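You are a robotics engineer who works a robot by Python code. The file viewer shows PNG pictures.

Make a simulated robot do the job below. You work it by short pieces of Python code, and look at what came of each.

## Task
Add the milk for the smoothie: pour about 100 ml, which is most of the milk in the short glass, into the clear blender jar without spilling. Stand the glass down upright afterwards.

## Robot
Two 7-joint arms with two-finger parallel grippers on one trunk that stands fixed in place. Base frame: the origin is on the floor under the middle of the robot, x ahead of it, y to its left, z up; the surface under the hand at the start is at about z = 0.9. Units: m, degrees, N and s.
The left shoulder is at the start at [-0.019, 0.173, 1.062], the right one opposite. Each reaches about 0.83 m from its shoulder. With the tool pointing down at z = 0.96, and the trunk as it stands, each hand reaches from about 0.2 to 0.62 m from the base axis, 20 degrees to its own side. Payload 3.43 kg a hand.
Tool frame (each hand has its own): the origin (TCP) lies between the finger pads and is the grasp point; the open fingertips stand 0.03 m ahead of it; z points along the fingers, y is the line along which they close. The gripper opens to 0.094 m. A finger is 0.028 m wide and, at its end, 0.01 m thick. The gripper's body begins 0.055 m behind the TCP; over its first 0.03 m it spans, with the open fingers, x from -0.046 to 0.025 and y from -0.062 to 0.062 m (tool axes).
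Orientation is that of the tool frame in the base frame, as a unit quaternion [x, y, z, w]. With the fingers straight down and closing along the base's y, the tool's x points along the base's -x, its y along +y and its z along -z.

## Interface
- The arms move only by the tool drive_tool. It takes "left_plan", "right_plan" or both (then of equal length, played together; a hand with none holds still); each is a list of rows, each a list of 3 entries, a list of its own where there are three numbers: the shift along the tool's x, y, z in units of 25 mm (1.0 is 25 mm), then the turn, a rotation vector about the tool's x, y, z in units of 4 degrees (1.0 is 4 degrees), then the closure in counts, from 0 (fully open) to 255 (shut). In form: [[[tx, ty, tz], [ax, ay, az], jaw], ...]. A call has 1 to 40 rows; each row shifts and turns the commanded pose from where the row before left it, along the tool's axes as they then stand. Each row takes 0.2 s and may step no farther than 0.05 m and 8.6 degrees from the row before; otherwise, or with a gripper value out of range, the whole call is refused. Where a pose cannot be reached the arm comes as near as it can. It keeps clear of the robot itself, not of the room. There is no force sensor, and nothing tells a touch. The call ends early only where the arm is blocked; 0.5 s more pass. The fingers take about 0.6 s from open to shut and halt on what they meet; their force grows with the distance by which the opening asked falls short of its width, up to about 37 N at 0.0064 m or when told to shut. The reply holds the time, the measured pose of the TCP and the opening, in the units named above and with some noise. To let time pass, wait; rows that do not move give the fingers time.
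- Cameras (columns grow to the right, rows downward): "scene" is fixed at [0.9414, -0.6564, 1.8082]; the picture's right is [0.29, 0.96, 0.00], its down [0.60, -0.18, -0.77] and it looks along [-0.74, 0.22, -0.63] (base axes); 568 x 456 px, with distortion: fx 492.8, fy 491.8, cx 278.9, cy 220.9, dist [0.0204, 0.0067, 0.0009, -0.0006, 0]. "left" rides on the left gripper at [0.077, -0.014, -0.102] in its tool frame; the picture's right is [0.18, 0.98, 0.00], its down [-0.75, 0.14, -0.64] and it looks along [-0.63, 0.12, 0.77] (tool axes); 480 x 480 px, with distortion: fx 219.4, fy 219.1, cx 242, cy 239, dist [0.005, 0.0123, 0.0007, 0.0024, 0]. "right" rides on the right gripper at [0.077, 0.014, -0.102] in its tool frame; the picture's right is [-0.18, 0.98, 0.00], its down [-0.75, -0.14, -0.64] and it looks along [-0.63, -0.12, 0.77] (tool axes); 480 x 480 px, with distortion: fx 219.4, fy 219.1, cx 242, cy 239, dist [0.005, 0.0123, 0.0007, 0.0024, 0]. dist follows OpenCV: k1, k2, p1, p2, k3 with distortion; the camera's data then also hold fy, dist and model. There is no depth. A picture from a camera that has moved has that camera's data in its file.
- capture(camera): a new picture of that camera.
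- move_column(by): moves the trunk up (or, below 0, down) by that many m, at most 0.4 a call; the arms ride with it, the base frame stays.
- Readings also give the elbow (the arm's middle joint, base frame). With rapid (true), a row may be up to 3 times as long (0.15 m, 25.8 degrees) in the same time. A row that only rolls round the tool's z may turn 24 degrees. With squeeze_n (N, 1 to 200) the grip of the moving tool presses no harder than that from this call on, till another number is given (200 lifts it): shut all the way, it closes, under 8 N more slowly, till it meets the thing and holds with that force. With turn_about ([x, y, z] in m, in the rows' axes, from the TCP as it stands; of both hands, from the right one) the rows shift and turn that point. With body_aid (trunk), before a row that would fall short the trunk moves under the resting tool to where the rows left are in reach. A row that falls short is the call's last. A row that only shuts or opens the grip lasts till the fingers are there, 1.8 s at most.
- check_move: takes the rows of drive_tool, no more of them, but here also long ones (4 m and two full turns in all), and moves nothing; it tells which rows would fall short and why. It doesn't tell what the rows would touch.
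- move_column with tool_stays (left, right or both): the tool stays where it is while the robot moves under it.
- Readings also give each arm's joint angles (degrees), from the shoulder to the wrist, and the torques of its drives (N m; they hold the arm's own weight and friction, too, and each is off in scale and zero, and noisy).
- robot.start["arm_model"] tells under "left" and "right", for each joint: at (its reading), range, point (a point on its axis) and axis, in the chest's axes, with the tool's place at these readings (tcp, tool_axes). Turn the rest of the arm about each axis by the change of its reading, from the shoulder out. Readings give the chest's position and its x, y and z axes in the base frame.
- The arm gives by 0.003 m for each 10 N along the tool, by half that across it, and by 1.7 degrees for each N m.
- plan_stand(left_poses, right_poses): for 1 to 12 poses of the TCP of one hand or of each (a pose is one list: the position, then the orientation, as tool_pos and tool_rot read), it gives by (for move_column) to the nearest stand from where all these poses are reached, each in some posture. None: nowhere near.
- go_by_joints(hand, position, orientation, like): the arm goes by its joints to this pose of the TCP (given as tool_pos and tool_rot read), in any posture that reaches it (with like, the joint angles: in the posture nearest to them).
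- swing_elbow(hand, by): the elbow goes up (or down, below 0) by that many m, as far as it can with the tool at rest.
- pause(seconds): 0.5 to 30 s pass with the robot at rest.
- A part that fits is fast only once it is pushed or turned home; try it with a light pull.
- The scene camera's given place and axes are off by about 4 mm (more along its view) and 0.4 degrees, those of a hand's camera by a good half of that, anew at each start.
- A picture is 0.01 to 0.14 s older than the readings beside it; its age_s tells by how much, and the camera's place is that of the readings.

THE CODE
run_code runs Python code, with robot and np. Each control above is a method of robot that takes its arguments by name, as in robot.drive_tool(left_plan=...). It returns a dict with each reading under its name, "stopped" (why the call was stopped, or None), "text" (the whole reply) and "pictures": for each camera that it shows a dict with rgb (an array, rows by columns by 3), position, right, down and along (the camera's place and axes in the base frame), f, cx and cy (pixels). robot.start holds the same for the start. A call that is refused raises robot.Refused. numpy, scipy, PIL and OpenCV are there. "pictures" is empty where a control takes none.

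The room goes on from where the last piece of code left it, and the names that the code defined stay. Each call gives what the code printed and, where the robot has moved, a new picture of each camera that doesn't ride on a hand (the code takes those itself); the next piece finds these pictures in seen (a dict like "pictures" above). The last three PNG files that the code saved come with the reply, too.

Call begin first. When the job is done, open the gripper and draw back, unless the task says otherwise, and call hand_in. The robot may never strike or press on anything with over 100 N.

Request:
begin()

```text
The code runs in /workdir/runs/start0.
time: 0.0
left_tool_pos: [0.2976, -0.0078, 1.3003]
left_tool_rot: [0.0, 1.0, -0.001, 0.0]
left_gripper_width: 0.0938
left_joint angles: [-63.9, 22.3, -24.4, 58.9, -9.2, 110.5, 37.2]
left_joint torques: [-2.73, -11.2, 1.48, -6.7, 0.04, 0.08, 0.05]
left_elbow: [0.0825, 0.1498, 1.3697]
right_tool_pos: [-0.0139, -0.4458, 1.3297]
right_tool_rot: [0.0, 1.0, 0.0, 0.0]
right_gripper_width: 0.0942
right_joint angles: [73.3, -24.9, -9.8, 71.2, -2.9, 113.0, -85.3]
right_joint torques: [0.64, -5.9, 0.32, -4.99, -0.06, 0.03, 0.02]
right_elbow: [-0.0304, -0.1879, 1.3838]
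trunk travel left (down, up): [-0.335, 0.0]
chest position: [-0.0493, 0.0015, 1.0633]
chest axes: [[0.9978, -0.0004, -0.0669], [0.0004, 1.0, 0.0], [0.0669, 0.0, 0.9978]]
at 0 s; pictures: scene
```

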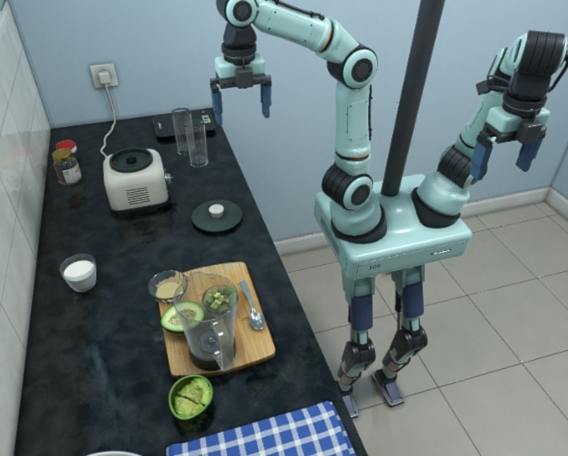

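```python
from PIL import Image
import numpy as np, cv2
print(robot.start.keys())
for k,v in robot.start.items():
    if k not in ('pictures','text'): print(k, v)
pics={}
for c in ['scene','left','right']:
    r=robot.capture(camera=c)
    p=r['pictures'][c]
    pics[c]=p
    print(c,{k:v for k,v in p.items() if k!='rgb'})
    im=Image.fromarray(p['rgb']); im=im.resize((im.width*2,im.height*2),Image.LANCZOS); im.save(f'{c}.png')
```

```text
dict_keys(['stopped', 'text', 'time', 'left_tool_pos', 'left_tool_rot', 'left_gripper_width', 'left_joint angles', 'left_joint torques', 'left_elbow', 'right_tool_pos', 'right_tool_rot', 'right_gripper_width', 'right_joint angles', 'right_joint torques', 'right_elbow', 'trunk travel left (down, up)', 'chest position', 'chest axes', 'pictures', 'arm_model'])
stopped None
time 0.0
left_tool_pos [0.2976, -0.0078, 1.3003]
left_tool_rot [0.0, 1.0, -0.001, 0.0]
left_gripper_width 0.0938
left_joint angles [-63.9, 22.3, -24.4, 58.9, -9.2, 110.5, 37.2]
left_joint torques [-2.73, -11.2, 1.48, -6.7, 0.04, 0.08, 0.05]
left_elbow [0.0825, 0.1498, 1.3697]
right_tool_pos [-0.0139, -0.4458, 1.3297]
right_tool_rot [0.0, 1.0, 0.0, 0.0]
right_gripper_width 0.0942
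right_joint angles [73.3, -24.9, -9.8, 71.2, -2.9, 113.0, -85.3]
right_joint torques [0.64, -5.9, 0.32, -4.99, -0.06, 0.03, 0.02]
right_elbow [-0.0304, -0.1879, 1.3838]
trunk travel left (down, up) [-0.335, 0.0]
chest position [-0.0493, 0.0015, 1.0633]
chest axes [[0.9978, -0.0004, -0.0669], [0.0004, 1.0, 0.0], [0.0669, 0.0, 0.9978]]
arm_model {'left': {'at': [-63.91, 22.26, -24.38, 58.93, -9.18, 110.48, 37.22], 'range': [[-129.0, 129.0], [-84.0, 118.0], [-147.0, 147.0], [2.0, 147.0], [-164.0, 164.0], [-115.0, 115.0], [-172.0, 172.0]], 'point': [[0.03, 0.1192, -0.1485], [0.03, 0.1734, 0.0], [0.0461, 0.1732, 0.0954], [0.11, 0.1494, 0.3134], [0.1702, 0.1075, 0.3838], [0.3161, -0.0069, 0.4648], [0.3208, -0.0071, 0.395]], 'axis': [[0.0, 0.3429, 0.9394], [0.8981, 0.4131, -0.1508], [-0.1666, 0.0022, -0.986], [0.65, 0.7522, -0.1081], [-0.7211, 0.5655, -0.4003], [0.6034, 0.7966, 0.0384], [-0.0668, 0.0024, 0.9978]], 'slides': [False, False, False, False, False, False, False], 'tcp': [0.3298, -0.0074, 0.2603], 'tool_axes': [[-0.9978, -0.0003, -0.0668], [-0.0002, 1.0, -0.0024], [0.0668, -0.0024, -0.9978]]}, 'right': {'at': [73.33, -24.92, -9.77, 71.15, -2.93, 113.02, -85.27], 'range': [[-129.0, 129.0], [-84.0, 118.0], [-147.0, 147.0], [2.0, 147.0], [-164.0, 164.0], [-115.0, 115.0], [-172.0, 172.0]], 'point': [[0.03, -0.1192, -0.1485], [0.03, -0.1734, 0.0], [0.0183, -0.1669, 0.0958], [-0.0056, -0.1867, 0.3221], [-0.006, -0.2604, 0.3921], [0.004, -0.446, 0.4721], [0.0087, -0.446, 0.4023]], 'axis': [[0.0, 0.3429, -0.9394], [0.958, 0.2695, 0.0984], [-0.1209, 0.0681, 0.9903], [0.9882, 0.1025, 0.1136], [0.0497, -0.9172, 0.3954], [0.9944, 0.0827, 0.0668], [0.067, 0.0, -0.9978]], 'slides': [False, False, False, False, False, False, False], 'tcp': [0.0178, -0.446, 0.2676], 'tool_axes': [[-0.9978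, -0.0001, -0.067], [-0.0001, 1.0, 0.0], [0.067, 0.0, -0.9978]]}}
scene {'position': array([ 0.9414, -0.6564,  1.8082]), 'right': array([0.2901, 0.957 , 0.    ]), 'down': array([ 0.6049, -0.1833, -0.7749]), 'along': array([-0.7416,  0.2248, -0.632 ]), 'f': 492.8, 'cx': 278.9, 'cy': 220.9, 'fy': 491.8, 'dist': array([ 0.0204,  0.0067,  0.0009, -0.0006,  0.    ]), 'model': 'radial', 'age_s': 0.074}
left {'position': array([ 0.2219, -0.0212,  1.4039]), 'right': array([-1.844e-01,  9.828e-01, -8.000e-04]), 'down': array([0.7537, 0.142 , 0.6416]), 'along': array([ 0.6307,  0.1177, -0.767 ]), 'f': 219.4, 'cx': 242.0, 'cy': 239.0, 'fy': 219.1, 'dist': array([0.005 , 0.0123, 0.0007, 0.0024, 0.    ]), 'model': 'radial', 'age_s': 0.045}
right {'position': array([-0.0901, -0.4308,  1.4336]), 'right': array([ 0.1831,  0.9831, -0.0013]), 'down': array([ 0.7538, -0.1394,  0.6422]), 'along': array([ 0.6311, -0.1186, -0.7666]), 'f': 219.4, 'cx': 242.0, 'cy': 239.0, 'fy': 219.1, 'dist': array([0.005 , 0.0123, 0.0007, 0.0024, 0.    ]), 'model': 'radial', 'age_s': 0.037}
at 0 s; pictures: scene.png, left.png, right.png
```

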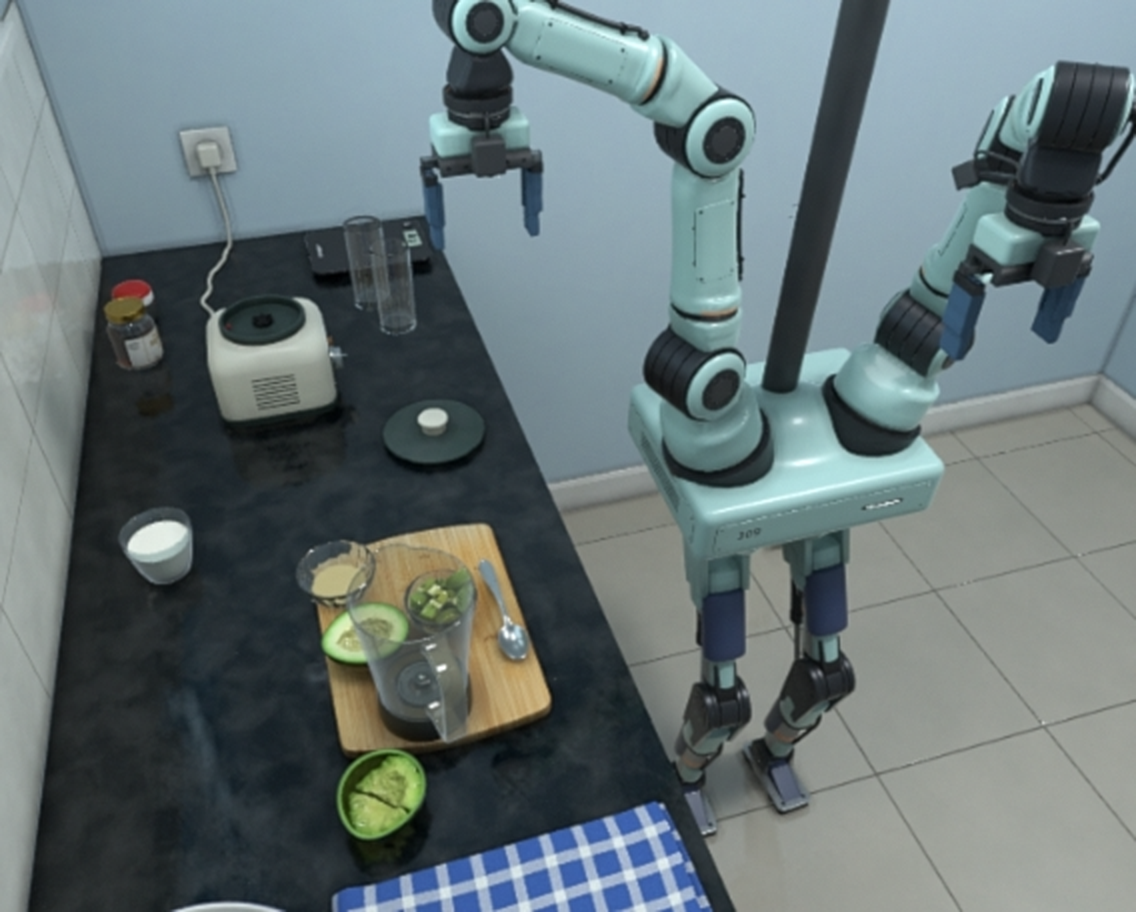

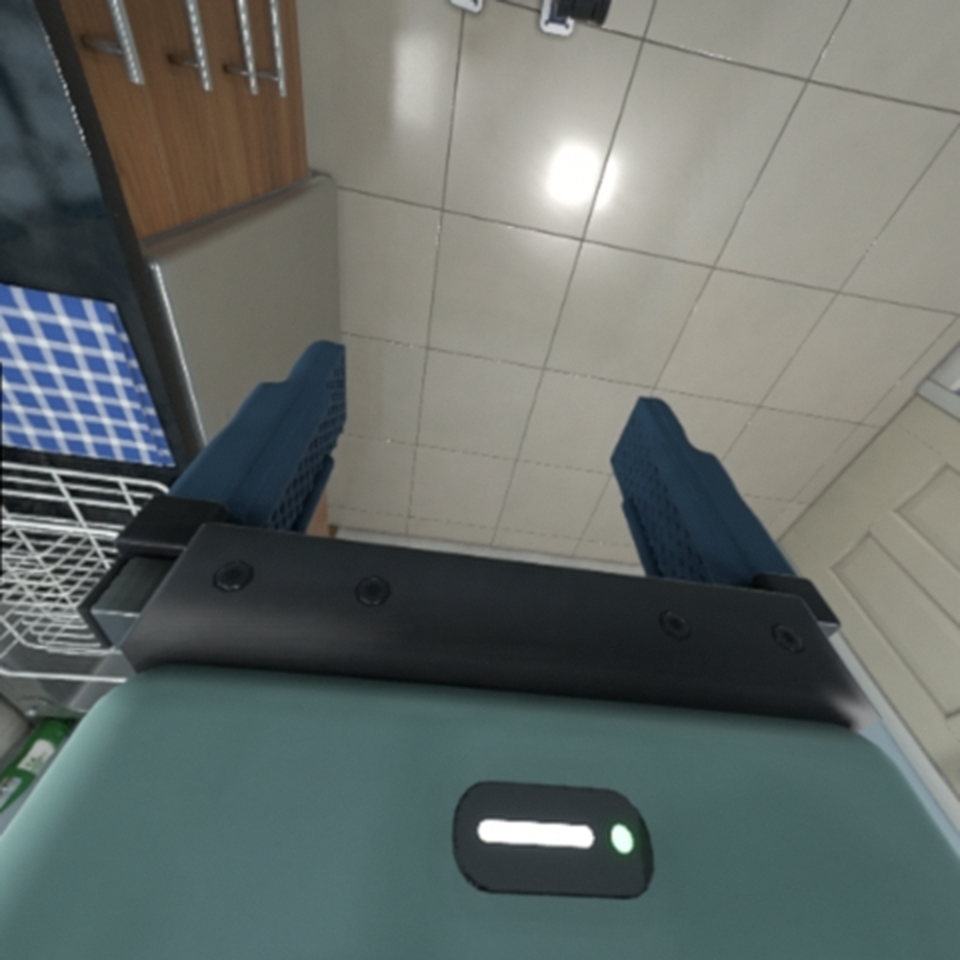

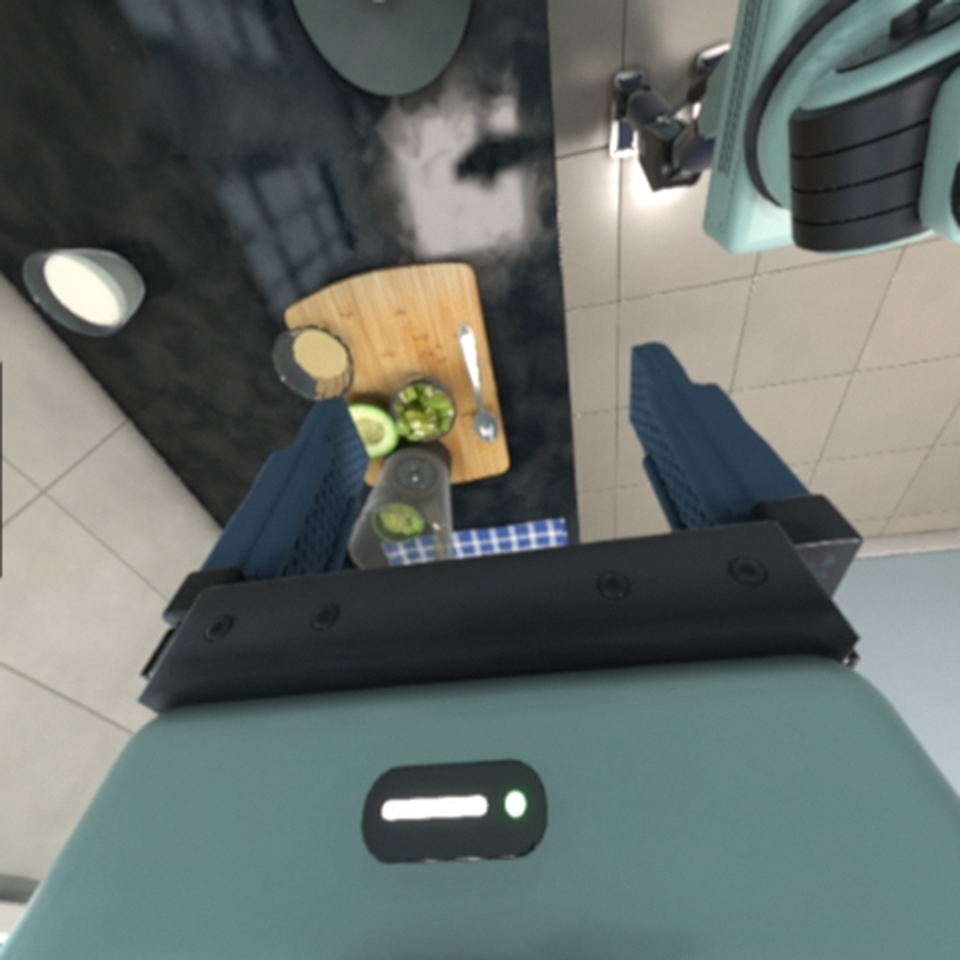

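```python
from scipy.spatial.transform import Rotation as Rot
def K(p): return np.array([[p['f'],0,p['cx']],[0,p['fy'],p['cy']],[0,0,1.]])
def Rc(p): return np.array([p['right'],p['down'],p['along']])
def ray(p,u,v):
    n=cv2.undistortPoints(np.array([[[u,v]]],float),K(p),np.array(p['dist'],float))[0,0]
    d=Rc(p).T@np.array([n[0],n[1],1.]); return np.array(p['position']),d/np.linalg.norm(d)
def hit(p,u,v,z):
    o,d=ray(p,u,v); return o+d*(z-o[2])/d[2]
def proj(p,X):
    X=np.atleast_2d(np.array(X,float)); Xc=(X-p['position'])@Rc(p).T
    uv,_=cv2.projectPoints(Xc,np.zeros(3),np.zeros(3),K(p),np.array(p['dist'],float)); return uv[:,0]
def tri(obs):
    A=np.zeros((3,3));b=np.zeros(3)
    for p,u,v in obs:
        o,d=ray(p,u,v);M=np.eye(3)-np.outer(d,d);A+=M;b+=M@o
    X=np.linalg.solve(A,b)
    return X,[np.round(proj(p,X)[0]-[u,v],1) for p,u,v in obs]
from PIL import ImageDraw
def crop(p,box,s,name,curves=(),grid=True,gamma=1.0):
    x0,y0,x1,y1=box
    rgb=p['rgb']
    if gamma!=1: rgb=(255*(rgb/255.)**gamma).astype(np.uint8)
    im=Image.fromarray(rgb).crop(box).resize(((x1-x0)*s,(y1-y0)*s),Image.BICUBIC)
    d=ImageDraw.Draw(im)
    if grid:
        st=10 if x1-x0<=160 else 20
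        for x in range((x0//st+1)*st,x1,st):
            X=(x-x0+.5)*s; d.line([X,0,X,8],fill='yellow'); d.text((X-8,9),str(x),fill='yellow')
        for y in range((y0//st+1)*st,y1,st):
            Y=(y-y0+.5)*s; d.line([0,Y,8,Y],fill='yellow'); d.text((10,Y-5),str(y),fill='yellow')
    for c,col in curves:
        uv=proj(p,c)
        for u,v in uv:
            X=(u-x0+.5)*s;Y=(v-y0+.5)*s; d.ellipse([X-1,Y-1,X+1,Y+1],fill=col)
    im.save(name)
def circ(c,r,n=48):
    t=np.linspace(0,2*np.pi,n,endpoint=False)
    return np.array(c)+r*np.stack([np.cos(t),np.sin(t),0*t],1)
S0=pics['scene'];R0=pics['right']
crop(S0,(45,240,115,305),14,'a.png')
crop(S0,(140,250,290,400),7,'b.png')
crop(R0,(0,100,100,200),10,'c.png')
print('milk surf',tri([(S0,78.5,269.5),(R0,41,145)]))
print('spoon bowl',tri([(S0,256.5,320),(R0,243,213)]))
print('board corner',tri([(S0,244,262),(R0,235,132)]))
print('cloth corner',tri([(S0,331,401),(R0,283,259)]))
print('blade',tri([(S0,210,341),(R0,207,237)]))
for n,(u,v) in dict(glass=(81,284),jar=(211,353),lid=(217,216),wall1=(51,128),wall2=(16,450),edge1=(272,240),edge2=(340,385),blender=(140,205)).items(): print(n,hit(S0,u,v,0.9))
```

```text
milk surf (array([-0.02328834, -0.87338499,  0.95260161]), [array([0.5, 0.3]), array([-0.9, -0.1])])
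spoon bowl (array([ 0.23472113, -0.49215631,  0.92797517]), [array([ 1.3, -0.1]), array([-1.1, -0. ])])
board corner (array([ 0.03231091, -0.47270397,  0.91753581]), [array([ 1. , -0.1]), array([-1.2, -0. ])])
cloth corner (array([ 0.45687621, -0.39615333,  0.90430195]), [array([ 2.1, -0.6]), array([-1.3, -0.1])])
blade (array([ 0.28043356, -0.60485423,  0.95207792]), [array([1.4, 0.1]), array([-1.1,  0. ])])
glass [-0.02834097 -0.88141162  0.9       ]
jar [ 0.27131124 -0.60855025  0.9       ]
lid [-0.19925114 -0.5014846   0.9       ]
wall1 [-0.90519729 -0.99383893  0.9       ]
wall2 [ 0.37480202 -0.99018887  0.9       ]
edge1 [-0.04921621 -0.37617825  0.9       ]
edge2 [ 0.42631001 -0.3683166   0.9       ]
blender [-0.31966355 -0.71391727  0.9       ]
at 0 s; pictures: a.png, b.png, c.png
```

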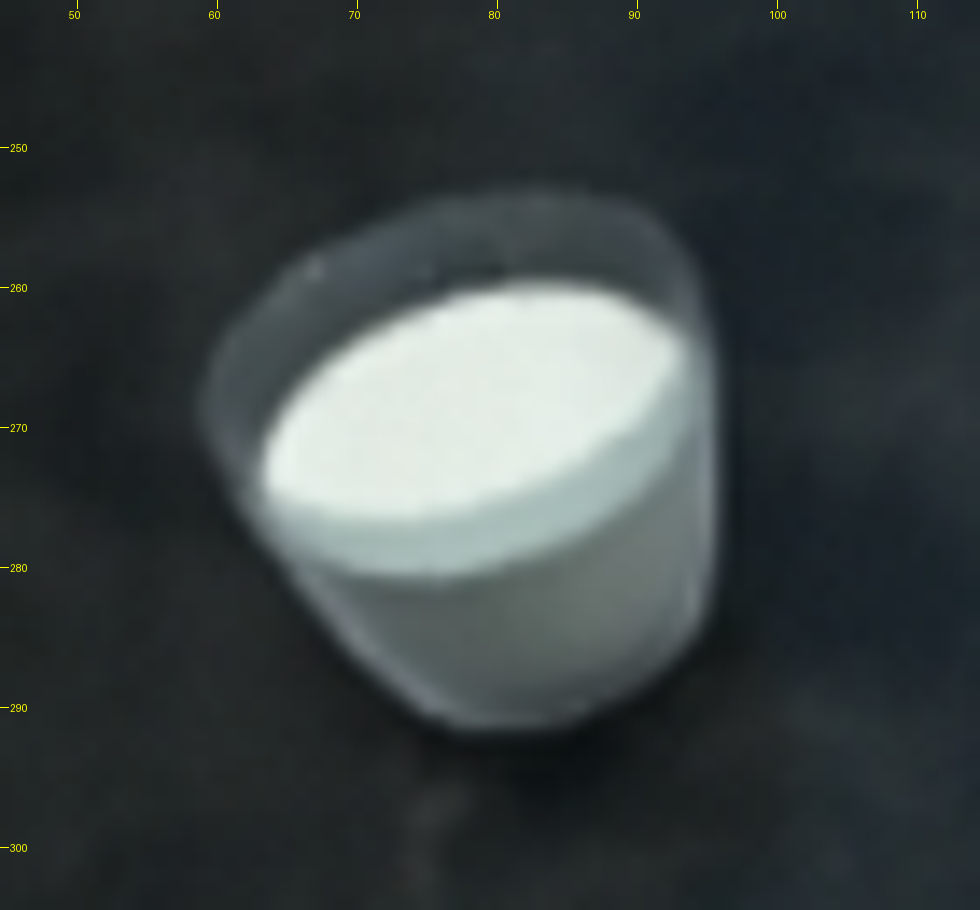

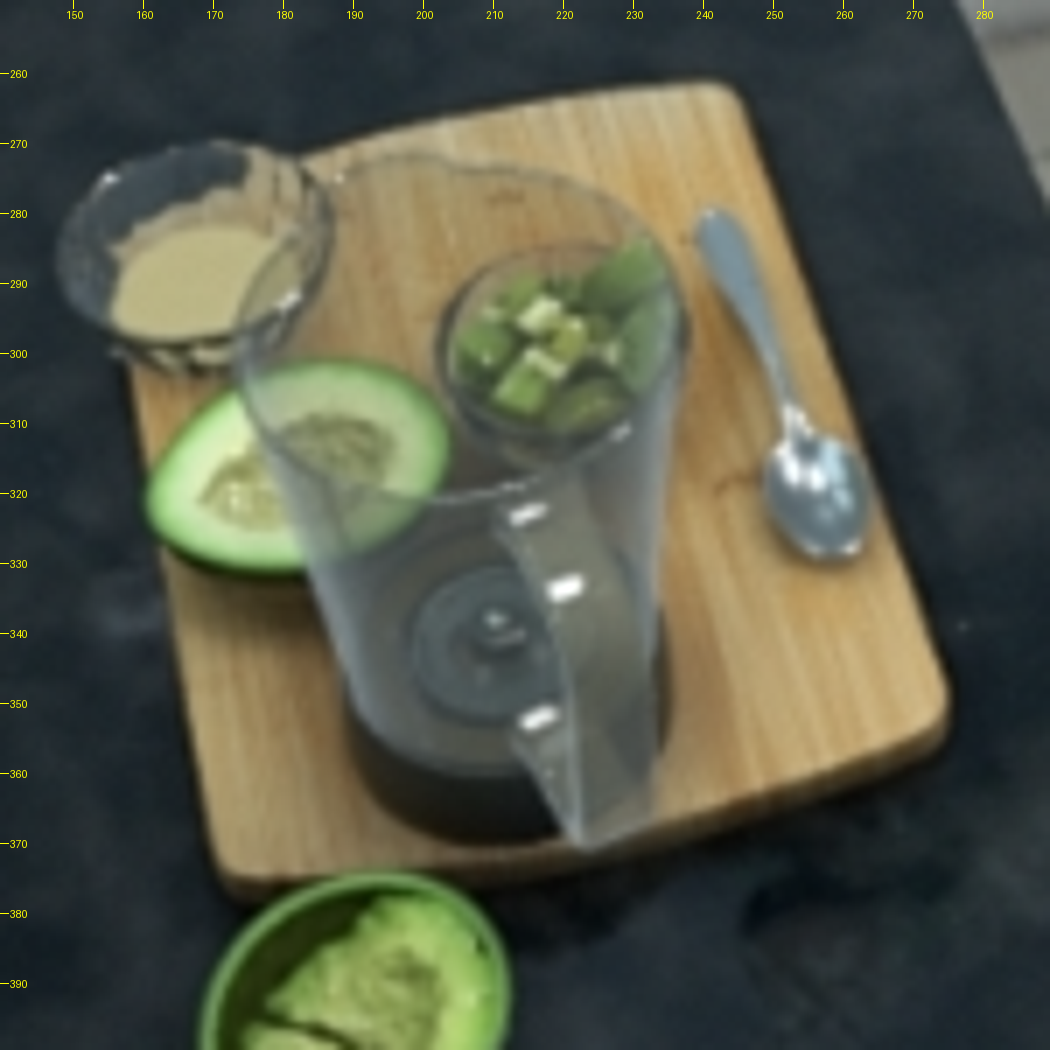

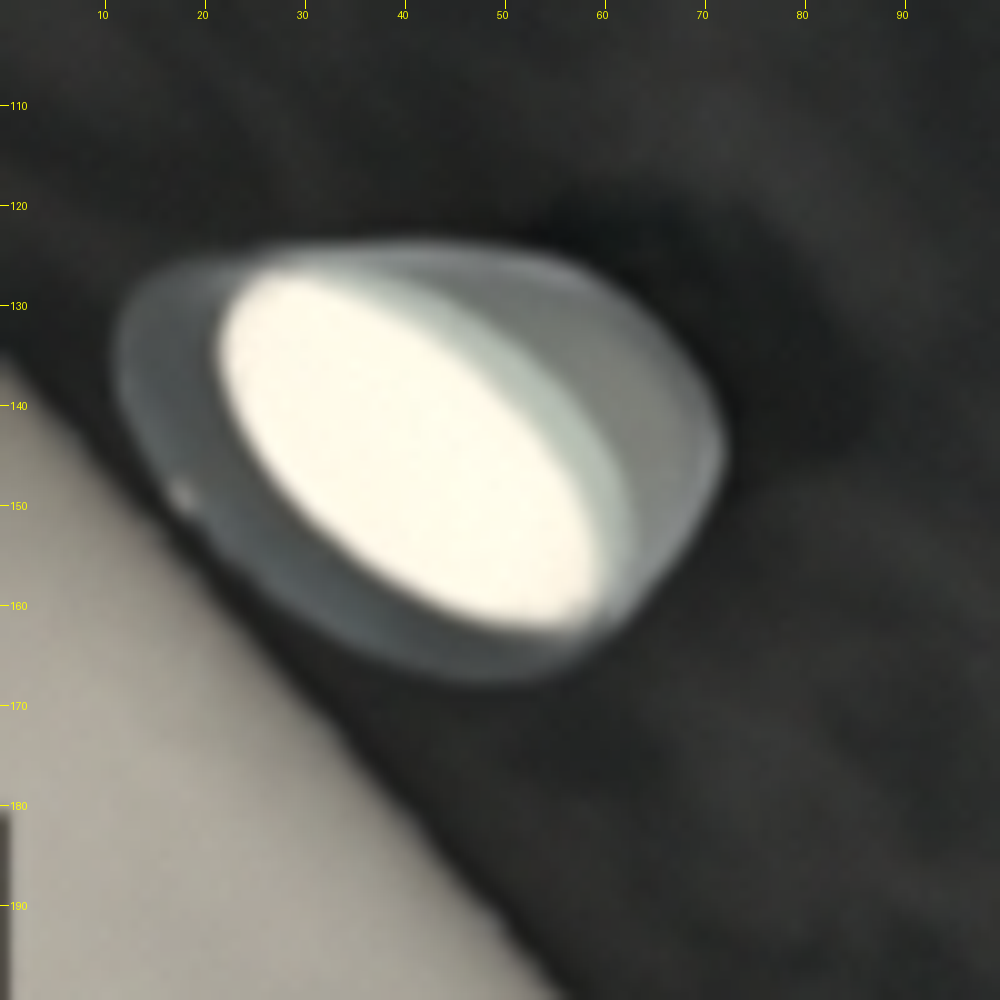

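```python
from scipy.optimize import least_squares
def cres(p,pts,c,r):
    out=[]
    uv=proj(p,circ(c,r,720))
    for u,v in pts:
        h=hit(p,u,v,c[2]); s=np.sign(np.linalg.norm(h[:2]-c[:2])-r)
        d=np.linalg.norm(uv-[u,v],axis=1); i=d.argmin()
        t=uv[(i+1)%720]-uv[i-1]; t/=np.linalg.norm(t); e=np.array([u,v])-uv[i]
        out.append(s*abs(t[0]*e[1]-t[1]*e[0]))
    return out
def fitc(obs,x0):
    f=lambda x: np.concatenate([cres(p,pts,np.array(x[:3]),x[3]) for p,pts in obs])
    s=least_squares(f,x0,x_scale=0.01,diff_step=1e-5); return np.round(s.x,4),np.round(np.sqrt(np.mean(s.fun**2)),2)
rimS=[(58.7,268),(60,263.5),(63,260.2),(67,257.5),(73,254.5),(80,253),(86,253),(91,254.5),(94,258),(64,275.2),(68,276.4),(73,276.6),(80,275),(86,272.3),(91,268),(93.3,264.7)]
milkS=[(63.3,273),(65,268.5),(70,264),(76,260.8),(83,259.5),(88,260.3),(93,263.8),(92.5,272),(88,276),(82,279.2),(75,280.8),(69,280),(65,277.5)]
botS=[(75,290.3),(80,291.6),(86,291),(91,288),(94.5,284)]
rimR=[(10.7,136),(12,130),(16,126.3),(13,144),(18,151),(26,159),(36,165),(48,168),(55,166.5),(28,126.8),(36,129.5),(44,134),(52,141.5),(57.5,149),(59.7,156),(58.5,161)]
milkR=[(21.3,134),(23,141),(28,149),(36,156),(45,161),(53,162.6),(62,158),(63,152),(60,144),(52,135),(43,129),(35,126.3),(24,128.5)]
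botR=[(56,125.5),(63,130),(69,136.5),(72.3,144)]
print('rim',fitc([(S0,rimS),(R0,rimR)],[-0.025,-0.877,0.97,0.04]))
print('milk',fitc([(S0,milkS),(R0,milkR)],[-0.025,-0.877,0.95,0.04]))
print('bot',fitc([(S0,botS),(R0,botR)],[-0.025,-0.877,0.90,0.03]))
crop(R0,(160,200,250,300),10,'c.png')
jarS=[(173.5,300),(176,291),(181,283),(203,272.5),(215,273.5),(225,277.5),(233,285),(236.5,295),(234,305),(228,311.5),(220,316.5),(212,319.5),(202,321),(190,318.5),(180,312.5),(175,306)]
for z in [1.05,1.08,1.1,1.12,1.14]:
    H=np.array([hit(S0,u,v,z)[:2] for u,v in jarS]); A=np.c_[2*H,np.ones(len(H))]; s=np.linalg.lstsq(A,(H**2).sum(1),rcond=None)[0]
    print(z,s[:2],np.sqrt(s[2]+s[0]**2+s[1]**2))
```

```text
rim (array([-0.0219, -0.8709,  0.9705,  0.0406]), np.float64(0.83))
milk (array([-0.0218, -0.8708,  0.9513,  0.036 ]), np.float64(0.78))
bot (array([-0.0231, -0.8703,  0.9125,  0.0344]), np.float64(0.6))
1.05 [ 0.24030124 -0.60143096] 0.06455659657556526
1.08 [ 0.26804189 -0.60360594] 0.06200226012440563
1.1 [ 0.28653566 -0.60505593] 0.06029936915696906
1.12 [ 0.30502943 -0.60650591] 0.058596478189528754
1.14 [ 0.3235232 -0.6079559] 0.05689358722209803
at 0 s; pictures: c.png
```

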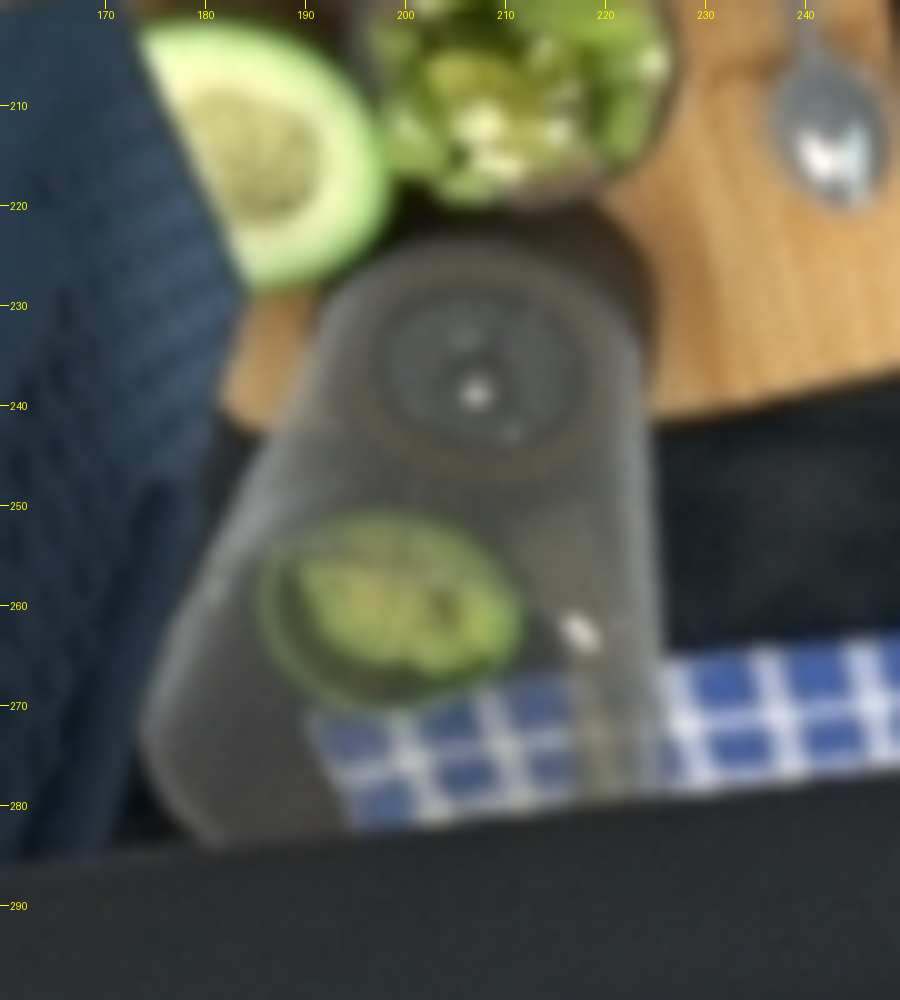

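```python
AM=robot.start['arm_model']
state=dict(robot.start)
def upd(r):
    for k,v in r.items():
        if k not in('pictures',): state[k]=v
    return r
def fk(hand,q,chest=None,full=False):
    m=AM[hand]; R=np.eye(3); t=np.zeros(3); pts=[]
    for i in range(7):
        a=np.array(m['axis'][i]); a=a/np.linalg.norm(a); p=np.array(m['point'][i])
        pts.append(R@p+t)
        Ri=Rot.from_rotvec(a*np.radians(q[i]-m['at'][i])).as_matrix()
        t=t+R@(p-Ri@p); R=R@Ri
    P=R@np.array(m['tcp'])+t; T=R@np.array(m['tool_axes']).T
    cp,ca=chest if chest else (np.array(state['chest position']),np.array(state['chest axes']).T)
    if full: return cp+ca@P, ca@T, [cp+ca@x for x in pts]
    return cp+ca@P, ca@T
print(fk('right',state['right_joint angles'],full=True))
def ori(psi,phi,roll=0):
    psi,phi=np.radians([psi,phi])
    z=np.array([np.cos(phi)*np.cos(psi),np.cos(phi)*np.sin(psi),-np.sin(phi)])
    x=np.array([np.sin(phi)*np.cos(psi),np.sin(phi)*np.sin(psi),np.cos(phi)])
    return np.stack([x,np.cross(z,x),z],1)@Rot.from_euler('z',roll,degrees=True).as_matrix()
def ik(hand,P,R,q0,chest=None,wm=0.002):
    rg=np.array(AM[hand]['range']); mid=rg.mean(1); hw=(rg[:,1]-rg[:,0])/2
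    def f(q):
        p,r=fk(hand,q,chest)
        return np.r_[(p-P)*10,Rot.from_matrix(r@R.T).as_rotvec()*2,wm*((q-mid)/hw)**3]
    s=least_squares(f,np.clip(q0,rg[:,0]+.1,rg[:,1]-.1),bounds=(rg[:,0],rg[:,1]),max_nfev=60)
    return s.x,np.linalg.norm(s.fun[:6])
rng=np.random.default_rng(0)
def sols(hand,P,R,n=10,chest=None):
    rg=np.array(AM[hand]['range']); out=[]
    for i in range(n):
        q,e=ik(hand,np.array(P),R,rng.uniform(rg[:,0],rg[:,1])*0.8,chest)
        if e<0.01 and not any(np.abs(q-o).max()<15 for o in out): out.append(q)
    return out
G=np.array([-0.022,-0.871,0.94])
for roll in(0,180):
  for phi in (25,45):
    print('grasp',roll,phi)
    for q in sols('right',G,ori(-90,phi,roll),8): print('  ',np.round(q),np.round(fk('right',q,full=True)[2][3],2))
```

```text
(array([-0.0137426 , -0.44462724,  1.32878623]), array([[-1.00008692e+00, -4.50402620e-04,  6.40870166e-04],
       [-4.50905626e-04,  9.99999545e-01,  9.29474198e-04],
       [-6.41300657e-04,  9.62638751e-04, -1.00008648e+00]]), [array([-0.02934833, -0.117712  ,  0.9131197 ]), array([-0.01943536, -0.171912  ,  1.061293  ]), array([-0.0247095 , -0.16544551,  1.15766691]), array([-0.03345329, -0.18532612,  1.38505902]), array([-0.02919947, -0.25911415,  1.45483867]), array([-0.01394209, -0.44481776,  1.53375938]), array([-0.0138842 , -0.44475274,  1.46379856])])
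grasp 0 25
   [ -53.  -53. -112.   82.   30.  -31.  110.] [-0.15 -0.45  1.17]
   [ 117.   41.   44.   82. -160.   25.  -42.] [-0.09 -0.45  1.2 ]
   [  62.   42.  -46.   82.  -26.  -28. -124.] [ 0.08 -0.45  1.19]
   [-121.  -44.  129.   82.  152.   29.   61.] [ 0.09 -0.45  1.18]
   [ 51.  57. -75.  82. -32. -37. -94.] [ 0.13 -0.45  1.13]
grasp 0 45
   [ 55.  62. -88.  68. -71. -50. -48.] [ 0.12 -0.46  1.11]
   [ -55.  -55. -104.   68.   86.  -37.   51.] [-0.14 -0.46  1.16]
   [ 61.  45. -57.  68. -94. -31. -52.] [ 0.08 -0.46  1.18]
   [ 74.  38. -30.  68.  61.  20. 136.] [ 0.04 -0.46  1.2 ]
   [107.  38.  30.  68. 135. -16.  33.] [-0.06 -0.46  1.21]
   [ 104.   37.   24.   68.  -35.   14. -154.] [-0.05 -0.46  1.21]
grasp 180 25
   [ -50.  -60. -102.   82.   32.  -35.  -83.] [-0.17 -0.45  1.14]
   [ 70.  38. -31.  82. -20. -25.  40.] [ 0.05 -0.45  1.2 ]
   [ -56.  -48. -121.   82.   27.  -28.  -60.] [-0.13 -0.45  1.18]
   [-118.  -42.  134.   82.  -26.  -28.   56.] [ 0.08 -0.45  1.19]
grasp 180 45
   [  71.   39.  -35.   68. -113.  -22.  133.] [ 0.04 -0.46  1.2 ]
   [-119.  -46.  122.   68.   87.   32.  -52.] [ 0.08 -0.46  1.17]
   [ -55.  -56. -102.   68.  -95.   38.   51.] [-0.14 -0.46  1.15]
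   [-116.  -43.  130.   68. -100.  -28.  129.] [ 0.07 -0.46  1.19]
   [ 121.   81.  119.   68.   52.  -64. -142.] [-0.16 -0.46  1.03]
at 0 s; pictures: none, as the robot has not moved
```

```python
print('bowl liquid',tri([(S0,168.5,290),(R0,160.5,177)]))
print('kiwi bowl',tri([(S0,219,298),(R0,211.5,205)]))
J=np.array([0.282,-0.605,1.095])
def pour_pose(lip,psi,phi0,th,fw=0.045,up=0.032):
    h=np.array([np.cos(np.radians(psi)),np.sin(np.radians(psi)),0]);z=np.array([0,0,1.])
    t=np.radians(th)
    off=fw*(h*np.cos(t)-z*np.sin(t))+up*(h*np.sin(t)+z*np.cos(t))
    return np.array(lip)-off,ori(psi,phi0+th)
for psi_p in (-40,-55,-70):
    print('psi pour',psi_p)
    path=[(G+[-0.015,0.08,0.25],ori(-80,25)),(G+[-0.015,0.08,0.04],ori(-80,25)),(G,ori(-80,25)),(G+[0,0,0.12],ori(-80,25)),(G+[0.05,0.05,0.22],ori(-75,25)),(G+[0.15,0.15,0.22],ori((psi_p-80)/2,25))]
    for th,hh in((0,0.1),(25,0.075),(45,0.06),(65,0.04),(75,0.04)): path.append(pour_pose(J+[0,0,hh],psi_p,25,th))
    q=np.array([51,57,-75,82,-32,-37,-94.])
    for P,R in path:
        q,e=ik('right',P,R,q,wm=0.0)
        print(np.round(P,3),np.round(q),round(e,3),np.round(fk('right',q,full=True)[2][3],2))
```

```text
bowl liquid (array([ 0.09295378, -0.66976169,  0.93465245]), [array([1.9, 0.4]), array([-2., -0.])])
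kiwi bowl (array([ 0.17572603, -0.56252489,  0.96098298]), [array([1.8, 0.1]), array([-1.7, -0. ])])
psi pour -40
[-0.037 -0.791  1.19 ] [  28.   26. -101.   90.  -74.  -50.  -80.] 0.0 [ 0.1  -0.36  1.29]
[-0.037 -0.791  0.98 ] [  50.   35.  -64.  104.  -38.  -50. -120.] 0.0 [ 0.09 -0.42  1.23]
[-0.022 -0.871  0.94 ] [  62.   46.  -53.   81.  -38.  -41. -113.] 0.0 [ 0.08 -0.46  1.17]
[-0.022 -0.871  1.06 ] [ 56.  36. -64.  79. -59. -39. -93.] 0.0 [ 0.08 -0.43  1.23]
[ 0.028 -0.821  1.16 ] [ 33.  21. -79.  85. -78. -37. -84.] 0.0 [ 0.08 -0.36  1.3 ]
[ 0.128 -0.721  1.16 ] [   9.  -14.  -61.  105.  -83.   -7. -117.] 0.0 [-0.07 -0.3   1.36]
[ 0.248 -0.576  1.163] [   1.  -28.  -40.  122. -112.    8.  -97.] 0.0 [-0.13 -0.29  1.34]
[ 0.24 -0.57  1.16] [  -5.  -23.  -40.  105.  -36.   39. -170.] 0.0 [-0.1  -0.31  1.35]
[ 0.24  -0.57   1.164] [ -36.  -19.  -63.   85.  -36.   70. -171.] 0.0 [-0.06 -0.35  1.33]
[ 0.245 -0.574  1.162] [ -82.  -24.  -96.   61.  -43.  101. -171.] 0.0 [ 0.01 -0.4   1.29]
[ 0.249 -0.578  1.17 ] [ -99.  -30. -104.   47.  -50.  115. -172.] 0.091 [ 0.05 -0.42  1.26]
psi pour -55
[-0.037 -0.791  1.19 ] [  28.   26. -101.   90.  -74.  -50.  -80.] 0.0 [ 0.1  -0.36  1.29]
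[-0.037 -0.791  0.98 ] [  50.   35.  -64.  104.  -38.  -50. -120.] 0.0 [ 0.09 -0.42  1.23]
[-0.022 -0.871  0.94 ] [  62.   46.  -53.   81.  -38.  -41. -113.] 0.0 [ 0.08 -0.46  1.17]
[-0.022 -0.871  1.06 ] [ 56.  36. -64.  79. -59. -39. -93.] 0.0 [ 0.08 -0.43  1.23]
[ 0.028 -0.821  1.16 ] [ 33.  21. -79.  85. -78. -37. -84.] 0.0 [ 0.08 -0.36  1.3 ]
[ 0.128 -0.721  1.16 ] [  -1.  -19.  -61.  107. -116.   11.  -84.] 0.0 [-0.09 -0.31  1.35]
[ 0.256 -0.568  1.163] [  -4.  -26.  -35.  125. -113.   32.  -84.] 0.0 [-0.11 -0.3   1.34]
[ 0.251 -0.561  1.16 ] [   2.  -19.  -30.  107.  -50.   42. -141.] 0.0 [-0.08 -0.29  1.36]
[ 0.251 -0.56   1.164] [   8.   -7.  -32.   87.  -22.   64. -164.] 0.0 [-0.01 -0.3   1.36]
[ 0.254 -0.566  1.162] [  53.   10.    9.   62.  -13.   91. -172.] 0.0 [ 0.06 -0.34  1.33]
[ 0.258 -0.57   1.17 ] [  55.   22.   17.   40.  -18.  111. -172.] 0.0 [ 0.09 -0.38  1.28]
psi pour -70
[-0.037 -0.791  1.19 ] [  28.   26. -101.   90.  -74.  -50.  -80.] 0.0 [ 0.1  -0.36  1.29]
[-0.037 -0.791  0.98 ] [  50.   35.  -64.  104.  -38.  -50. -120.] 0.0 [ 0.09 -0.42  1.23]
[-0.022 -0.871  0.94 ] [  62.   46.  -53.   81.  -38.  -41. -113.] 0.0 [ 0.08 -0.46  1.17]
[-0.022 -0.871  1.06 ] [ 56.  36. -64.  79. -59. -39. -93.] 0.0 [ 0.08 -0.43  1.23]
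[ 0.028 -0.821  1.16 ] [ 33.  21. -79.  85. -78. -37. -84.] 0.0 [ 0.08 -0.36  1.3 ]
[ 0.128 -0.721  1.16 ] [  -4.  -19.  -60.  107. -112.   22.  -84.] 0.0 [-0.09 -0.31  1.35]
[ 0.267 -0.563  1.163] [ -11.  -18.  -34.  122. -107.   52.  -76.] 0.0 [-0.07 -0.31  1.35]
[ 0.263 -0.554  1.16 ] [ -16.  -17.  -38.  105.  -65.   56. -114.] 0.0 [-0.06 -0.32  1.35]
[ 0.263 -0.554  1.164] [ -16.   -6.  -49.   85.  -31.   68. -141.] 0.0 [-0.   -0.31  1.35]
[ 0.266 -0.56   1.162] [   3.   16.  -60.   61.    7.   91. -168.] 0.0 [ 0.11 -0.31  1.33]
[ 0.267 -0.565  1.17 ] [  33.   23.  -27.   40.    5.  110. -165.] 0.0 [ 0.12 -0.36  1.29]
at 0 s; pictures: none, as the robot has not moved
```

```python
def showpath(path,q):
    for P,R in path:
        q,e=ik('right',np.array(P),R,q,wm=0.0)
        print(np.round(P,3),np.round(q),round(e,3),np.round(fk('right',q,full=True)[2][3],2))
    return q
for psi_g,phi in((-95,28),(-100,28)):
    print(psi_g,phi)
    path=[(G+[0.01,0.08,0.25],ori(psi_g,phi)),(G+[0.01,0.08,0.04],ori(psi_g,phi)),(G,ori(psi_g,phi)),(G+[0,0,0.12],ori(psi_g,phi)),(G+[0.05,0.05,0.22],ori(psi_g,phi)),(G+[0.15,0.15,0.22],ori(-90,phi))]
    for th,hh in((0,0.1),(25,0.075),(45,0.06),(65,0.04),(72,0.04)): path.append(pour_pose(J+[0,0,hh],-80,phi,th))
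    showpath(path,np.array([104,10,24,90,-130,25,-50.]))
P1=np.array([0.0,-0.76,1.17]);R1=ori(-100,35)
q1,e=ik('right',P1,R1,np.array([95,5,15,90,-120,25,-50.]),wm=0.0);print(q1,e)
q0=np.array(state['right_joint angles'])
for s in np.linspace(0,1,7):
    p,r,pts=fk('right',q0+(q1-q0)*s,full=True);print(np.round(p,3),np.round(r[:,2],2),np.round(pts[3],2))
```

```text
-95 28
[-0.012 -0.791  1.19 ] [ 112.    0.   23.   89.  -25.   10. -150.] 0.0 [-0.   -0.32  1.35]
[-0.012 -0.791  0.98 ] [  69.   20.  -22.  104.    4.  -24. -171.] 0.0 [ 0.03 -0.4   1.29]
[-0.022 -0.871  0.94 ] [  75.   35.  -20.   80.   -4.  -16. -160.] 0.0 [ 0.03 -0.45  1.21]
[-0.022 -0.871  1.06 ] [  78.   23.  -16.   78.  -31.   -2. -138.] 0.0 [ 0.02 -0.42  1.27]
[ 0.028 -0.821  1.16 ] [  70.    8.  -14.   83.  -46.   11. -127.] 0.0 [ 0.02 -0.35  1.33]
[ 0.128 -0.721  1.16 ] [ 60.  -5.  -4. 103. -89.  24. -85.] 0.0 [ 0.   -0.29  1.36]
[ 0.274 -0.561  1.163] [ 43. -10.  14. 116. -92.  49. -75.] 0.0 [-0.01 -0.26  1.37]
[ 0.273 -0.552  1.16 ] [  26.   -7.   -3.   99.  -51.   56. -113.] 0.0 [-0.01 -0.28  1.37]
[ 0.273 -0.551  1.164] [  18.    0.  -19.   80.  -26.   72. -135.] 0.0 [ 0.03 -0.3   1.35]
[ 0.274 -0.558  1.162] [  25.   15.  -27.   56.   -1.   95. -152.] 0.0 [ 0.09 -0.34  1.32]
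[ 0.274 -0.561  1.168] [  38.   22.  -15.   42.    1.  108. -152.] 0.0 [ 0.11 -0.36  1.29]
-100 28
[-0.012 -0.791  1.19 ] [ 105.    1.   19.   88.  -49.   15. -124.] 0.0 [ 0.   -0.32  1.35]
[-0.012 -0.791  0.98 ] [  95.   19.   13.  103. -147.   28.  -25.] 0.0 [-0.01 -0.4   1.29]
[-0.022 -0.871  0.94 ] [  93.   35.   10.   80. -140.   21.  -35.] 0.0 [-0.01 -0.46  1.22]
[-0.022 -0.871  1.06 ] [ 96.  23.  13.  77. -97.  13. -79.] 0.0 [-0.01 -0.42  1.27]
[ 0.028 -0.821  1.16 ] [  95.    9.   18.   82.  -68.   21. -106.] 0.0 [ 0.   -0.36  1.33]
[ 0.128 -0.721  1.16 ] [ 88.  -6.  22. 103. -86.  21. -85.] 0.0 [ 0.01 -0.28  1.36]
[ 0.274 -0.561  1.163] [ 72. -13.  39. 116. -88.  42. -75.] 0.0 [ 0.01 -0.24  1.38]
[ 0.273 -0.552  1.16 ] [  56.   -8.   23.   99.  -46.   53. -117.] 0.0 [ 0.01 -0.27  1.37]
[ 0.273 -0.551  1.164] [  42.    0.    5.   80.  -26.   72. -135.] 0.0 [ 0.03 -0.3   1.35]
[ 0.274 -0.558  1.162] [  42.   14.   -2.   56.   -9.   96. -147.] 0.0 [ 0.08 -0.35  1.32]
[ 0.274 -0.561  1.168] [  42.   21.   -7.   42.   -3.  108. -150.] 0.0 [ 0.1  -0.37  1.29]
[  98.32061475   -2.31759486   13.72693895   92.02994922  -34.6344948
   19.54109701 -136.01512813] 8.962589562508496e-14
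[-0.014 -0.445  1.329] [ 0.  0. -1.] [-0.03 -0.19  1.39]
[-0.016 -0.511  1.299] [-0.12 -0.16 -0.98] [-0.02 -0.2   1.38]
[-0.022 -0.574  1.273] [-0.22 -0.31 -0.92] [-0.01 -0.22  1.38]
[-0.026 -0.632  1.248] [-0.28 -0.46 -0.84] [-0.   -0.24  1.38]
[-0.025 -0.684  1.224] [-0.29 -0.59 -0.75] [ 0.   -0.26  1.37]
[-0.016 -0.727  1.198] [-0.25 -0.71 -0.66] [ 0.01 -0.28  1.36]
[-0.   -0.76  1.17] [-0.14 -0.81 -0.57] [ 0.01 -0.3   1.36]
at 0 s; pictures: none, as the robot has not moved
```

```python
def cur(hand='right'):
    return np.array(state[hand+'_tool_pos']),Rot.from_quat(state[hand+'_tool_rot']).as_matrix()
def brief(hand='right'):
    P,R=cur(hand); z=R[:,2]
    print('t',state['time'],'P',P,'psi %.1f phi %.1f yz %.2f'%(np.degrees(np.arctan2(R[1,1],R[0,1]))+90,np.degrees(np.arctan2(-z[2],R[2,0])),np.degrees(np.arcsin(R[2,1]))),'w',state[hand+'_gripper_width'],'q',state[hand+'_joint angles'],'elb',state[hand+'_elbow'],'stop',state['stopped'])
def snap(c,name=None,s=2):
    r=upd(robot.capture(camera=c)); p=r['pictures'][c]
    if name:
        im=Image.fromarray(p['rgb']); im.resize((im.width*s,im.height*s),Image.LANCZOS).save(name)
    return p
def quat(R): return Rot.from_matrix(R).as_quat().tolist()
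r=upd(robot.go_by_joints(hand='right',position=P1.tolist(),orientation=quat(R1),like=[105,0,22,92,-45,22,-125]))
print(r['text']);brief()
R1p=snap('right','r.png')
```

```text
time: 2.8
left_tool_pos: [0.2977, -0.0078, 1.3003]
left_tool_rot: [0.0, 1.0, -0.001, 0.0]
left_gripper_width: 0.0938
left_joint angles: [-63.9, 22.3, -24.4, 58.7, -9.2, 110.6, 37.2]
left_joint torques: [-2.74, -11.03, 1.38, -6.72, 0.05, 0.07, 0.05]
left_elbow: [0.0825, 0.1498, 1.3697]
right_tool_pos: [0.0008, -0.7595, 1.1705]
right_tool_rot: [-0.569, 0.679, -0.298, -0.354]
right_gripper_width: 0.0942
right_joint angles: [87.8, -2.6, 3.7, 92.6, -36.6, 19.5, -134.2]
right_joint torques: [0.67, -12.99, -0.52, -6.35, -0.36, -0.82, -0.04]
right_elbow: [0.0023, -0.305, 1.3573]
trunk travel left (down, up): [-0.335, 0.0]
chest position: [-0.0497, 0.0015, 1.063]
chest axes: [[0.9977, 0.0, -0.0677], [0.0, 1.0, 0.0], [0.0677, 0.0, 0.9977]]
t 2.8 P [ 8.0000e-04 -7.5950e-01  1.1705e+00] psi 260.0 phi 34.8 yz -0.11 w 0.0942 q [87.8, -2.6, 3.7, 92.6, -36.6, 19.5, -134.2] elb [0.0023, -0.305, 1.3573] stop None
at 3 s; pictures: scene, r.png
```

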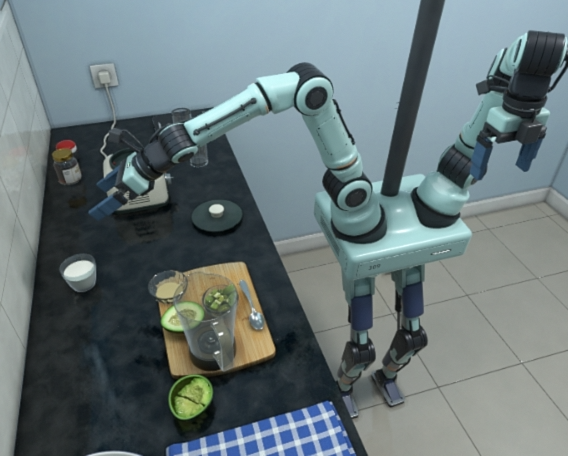

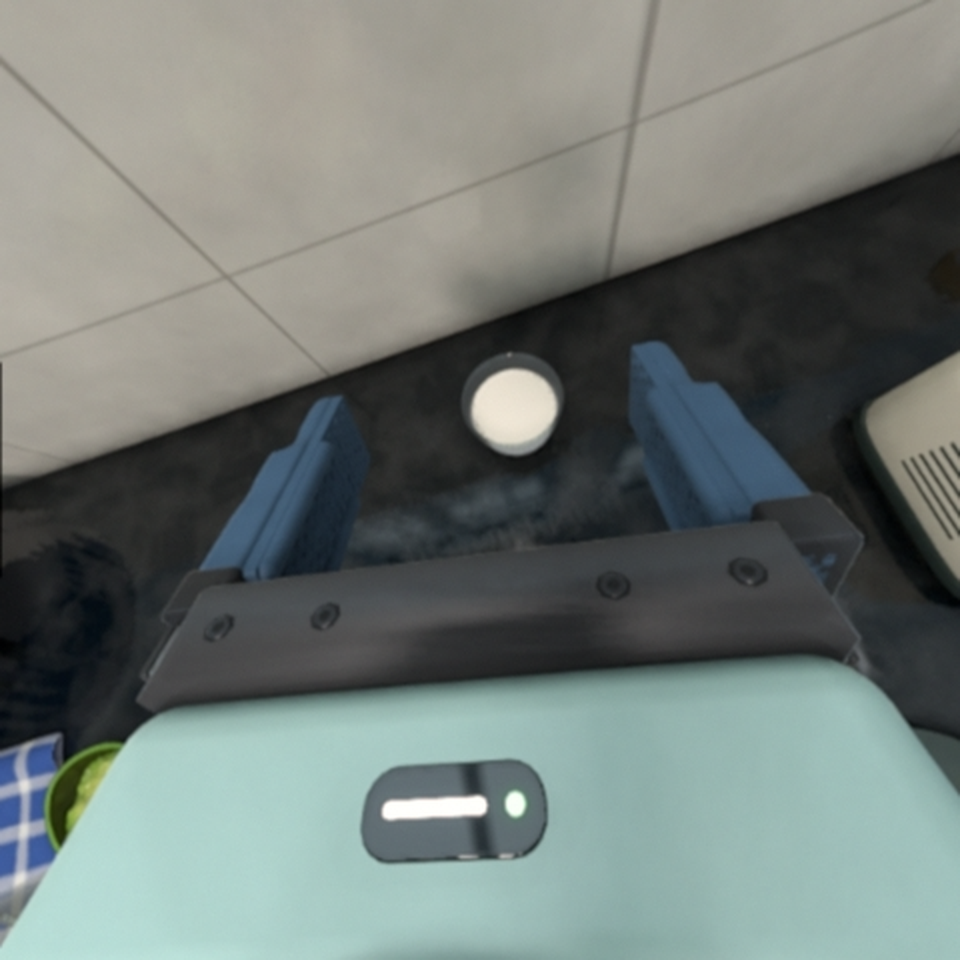

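```python
cmd={'right':(P1.copy(),R1.copy()),'left':cur('left')}
jaw={'right':0,'left':0}
def rows_for(poses,hand='right',j=None):
    P,R=cmd[hand]; rows=[]
    for Pn,Rn in poses:
        t=R.T@(np.array(Pn)-P)/0.025; a=np.degrees(Rot.from_matrix(R.T@Rn).as_rotvec())/4
        rows.append([t.tolist(),a.tolist(),int(jaw[hand] if j is None else j)]); P,R=np.array(Pn),Rn
    return rows
def play(poses,hand='right',j=None,**kw):
    rows=rows_for(poses,hand,j)
    r=upd(robot.drive_tool(**{hand+'_plan':rows},**kw))
    if j is not None: jaw[hand]=j
    cmd[hand]=(np.array(poses[-1][0],float),poses[-1][1])
    P,R=cur(hand); ep=P-cmd[hand][0]; er=np.degrees(Rot.from_matrix(R@cmd[hand][1].T).as_rotvec())
    print('  err mm',np.round(ep*1000,1),'deg',np.round(er,2))
    if r['stopped'] or np.linalg.norm(ep)>0.008 or np.linalg.norm(er)>3:
        print(r['text']); cmd[hand]=(P,R); raise RuntimeError('short')
    return r
def ease(n):
    s=np.arange(1,n+1)/n; return 0.5-0.5*np.cos(np.pi*s)
def line(Pt,Rt,n,hand='right'):
    P,R=cmd[hand]; w=Rot.from_matrix(Rt@R.T).as_rotvec()
    return [(P+(np.array(Pt)-P)*s,Rot.from_rotvec(w*s).as_matrix()@R) for s in ease(n)]
def go(Pt,Rt=None,n=None,hand='right',v=0.08,w=15,**kw):
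    P,R=cmd[hand]; Rt=R if Rt is None else Rt
    if n is None:
        T=max(np.linalg.norm(np.array(Pt)-P)/v,np.degrees(Rot.from_matrix(Rt@R.T).magnitude())/w,0.8); n=min(40,int(np.ceil(T/0.2)))
    r=play(line(Pt,Rt,n,hand),hand,**kw); brief(hand); return r
go([0.10,-0.70,1.20],ori(-95,32))
go([0.27,-0.56,1.20],ori(-82,30))
RJ1=snap('right','r1.png')
go([0.27,-0.54,1.20],ori(-80,55))
RJ2=snap('right','r2.png')
```

```text
err mm [ 0.2 -1.  -0.9] deg [ 0.15  0.07 -0.05]
t 4.9 P [ 0.1002 -0.701   1.1991] psi 265.0 phi 32.1 yz 0.08 w 0.0942 q [84.7, -11.4, 16.4, 100.2, -57.1, 26.9, -111.8] elb [0.0083, -0.2557, 1.373] stop None
  err mm [ 0.5  0.2 -0.1] deg [-0.07 -0.07 -0.  ]
t 8.2 P [ 0.2705 -0.5598  1.1999] psi -82.0 phi 29.9 yz -0.06 w 0.0942 q [84.0, -18.7, 45.7, 109.6, -69.0, 39.5, -91.0] elb [0.02, -0.2048, 1.3802] stop None
  err mm [-0.3  0.4  0.5] deg [ 0.08 -0.29  0.13]
t 10.4 P [ 0.2697 -0.5396  1.2005] psi -79.9 phi 55.0 yz -0.30 w 0.0942 q [69.4, -11.5, 34.1, 92.9, -35.6, 58.4, -125.5] elb [0.0054, -0.2487, 1.3779] stop None
at 10 s; pictures: scene, r1.png, r2.png
```

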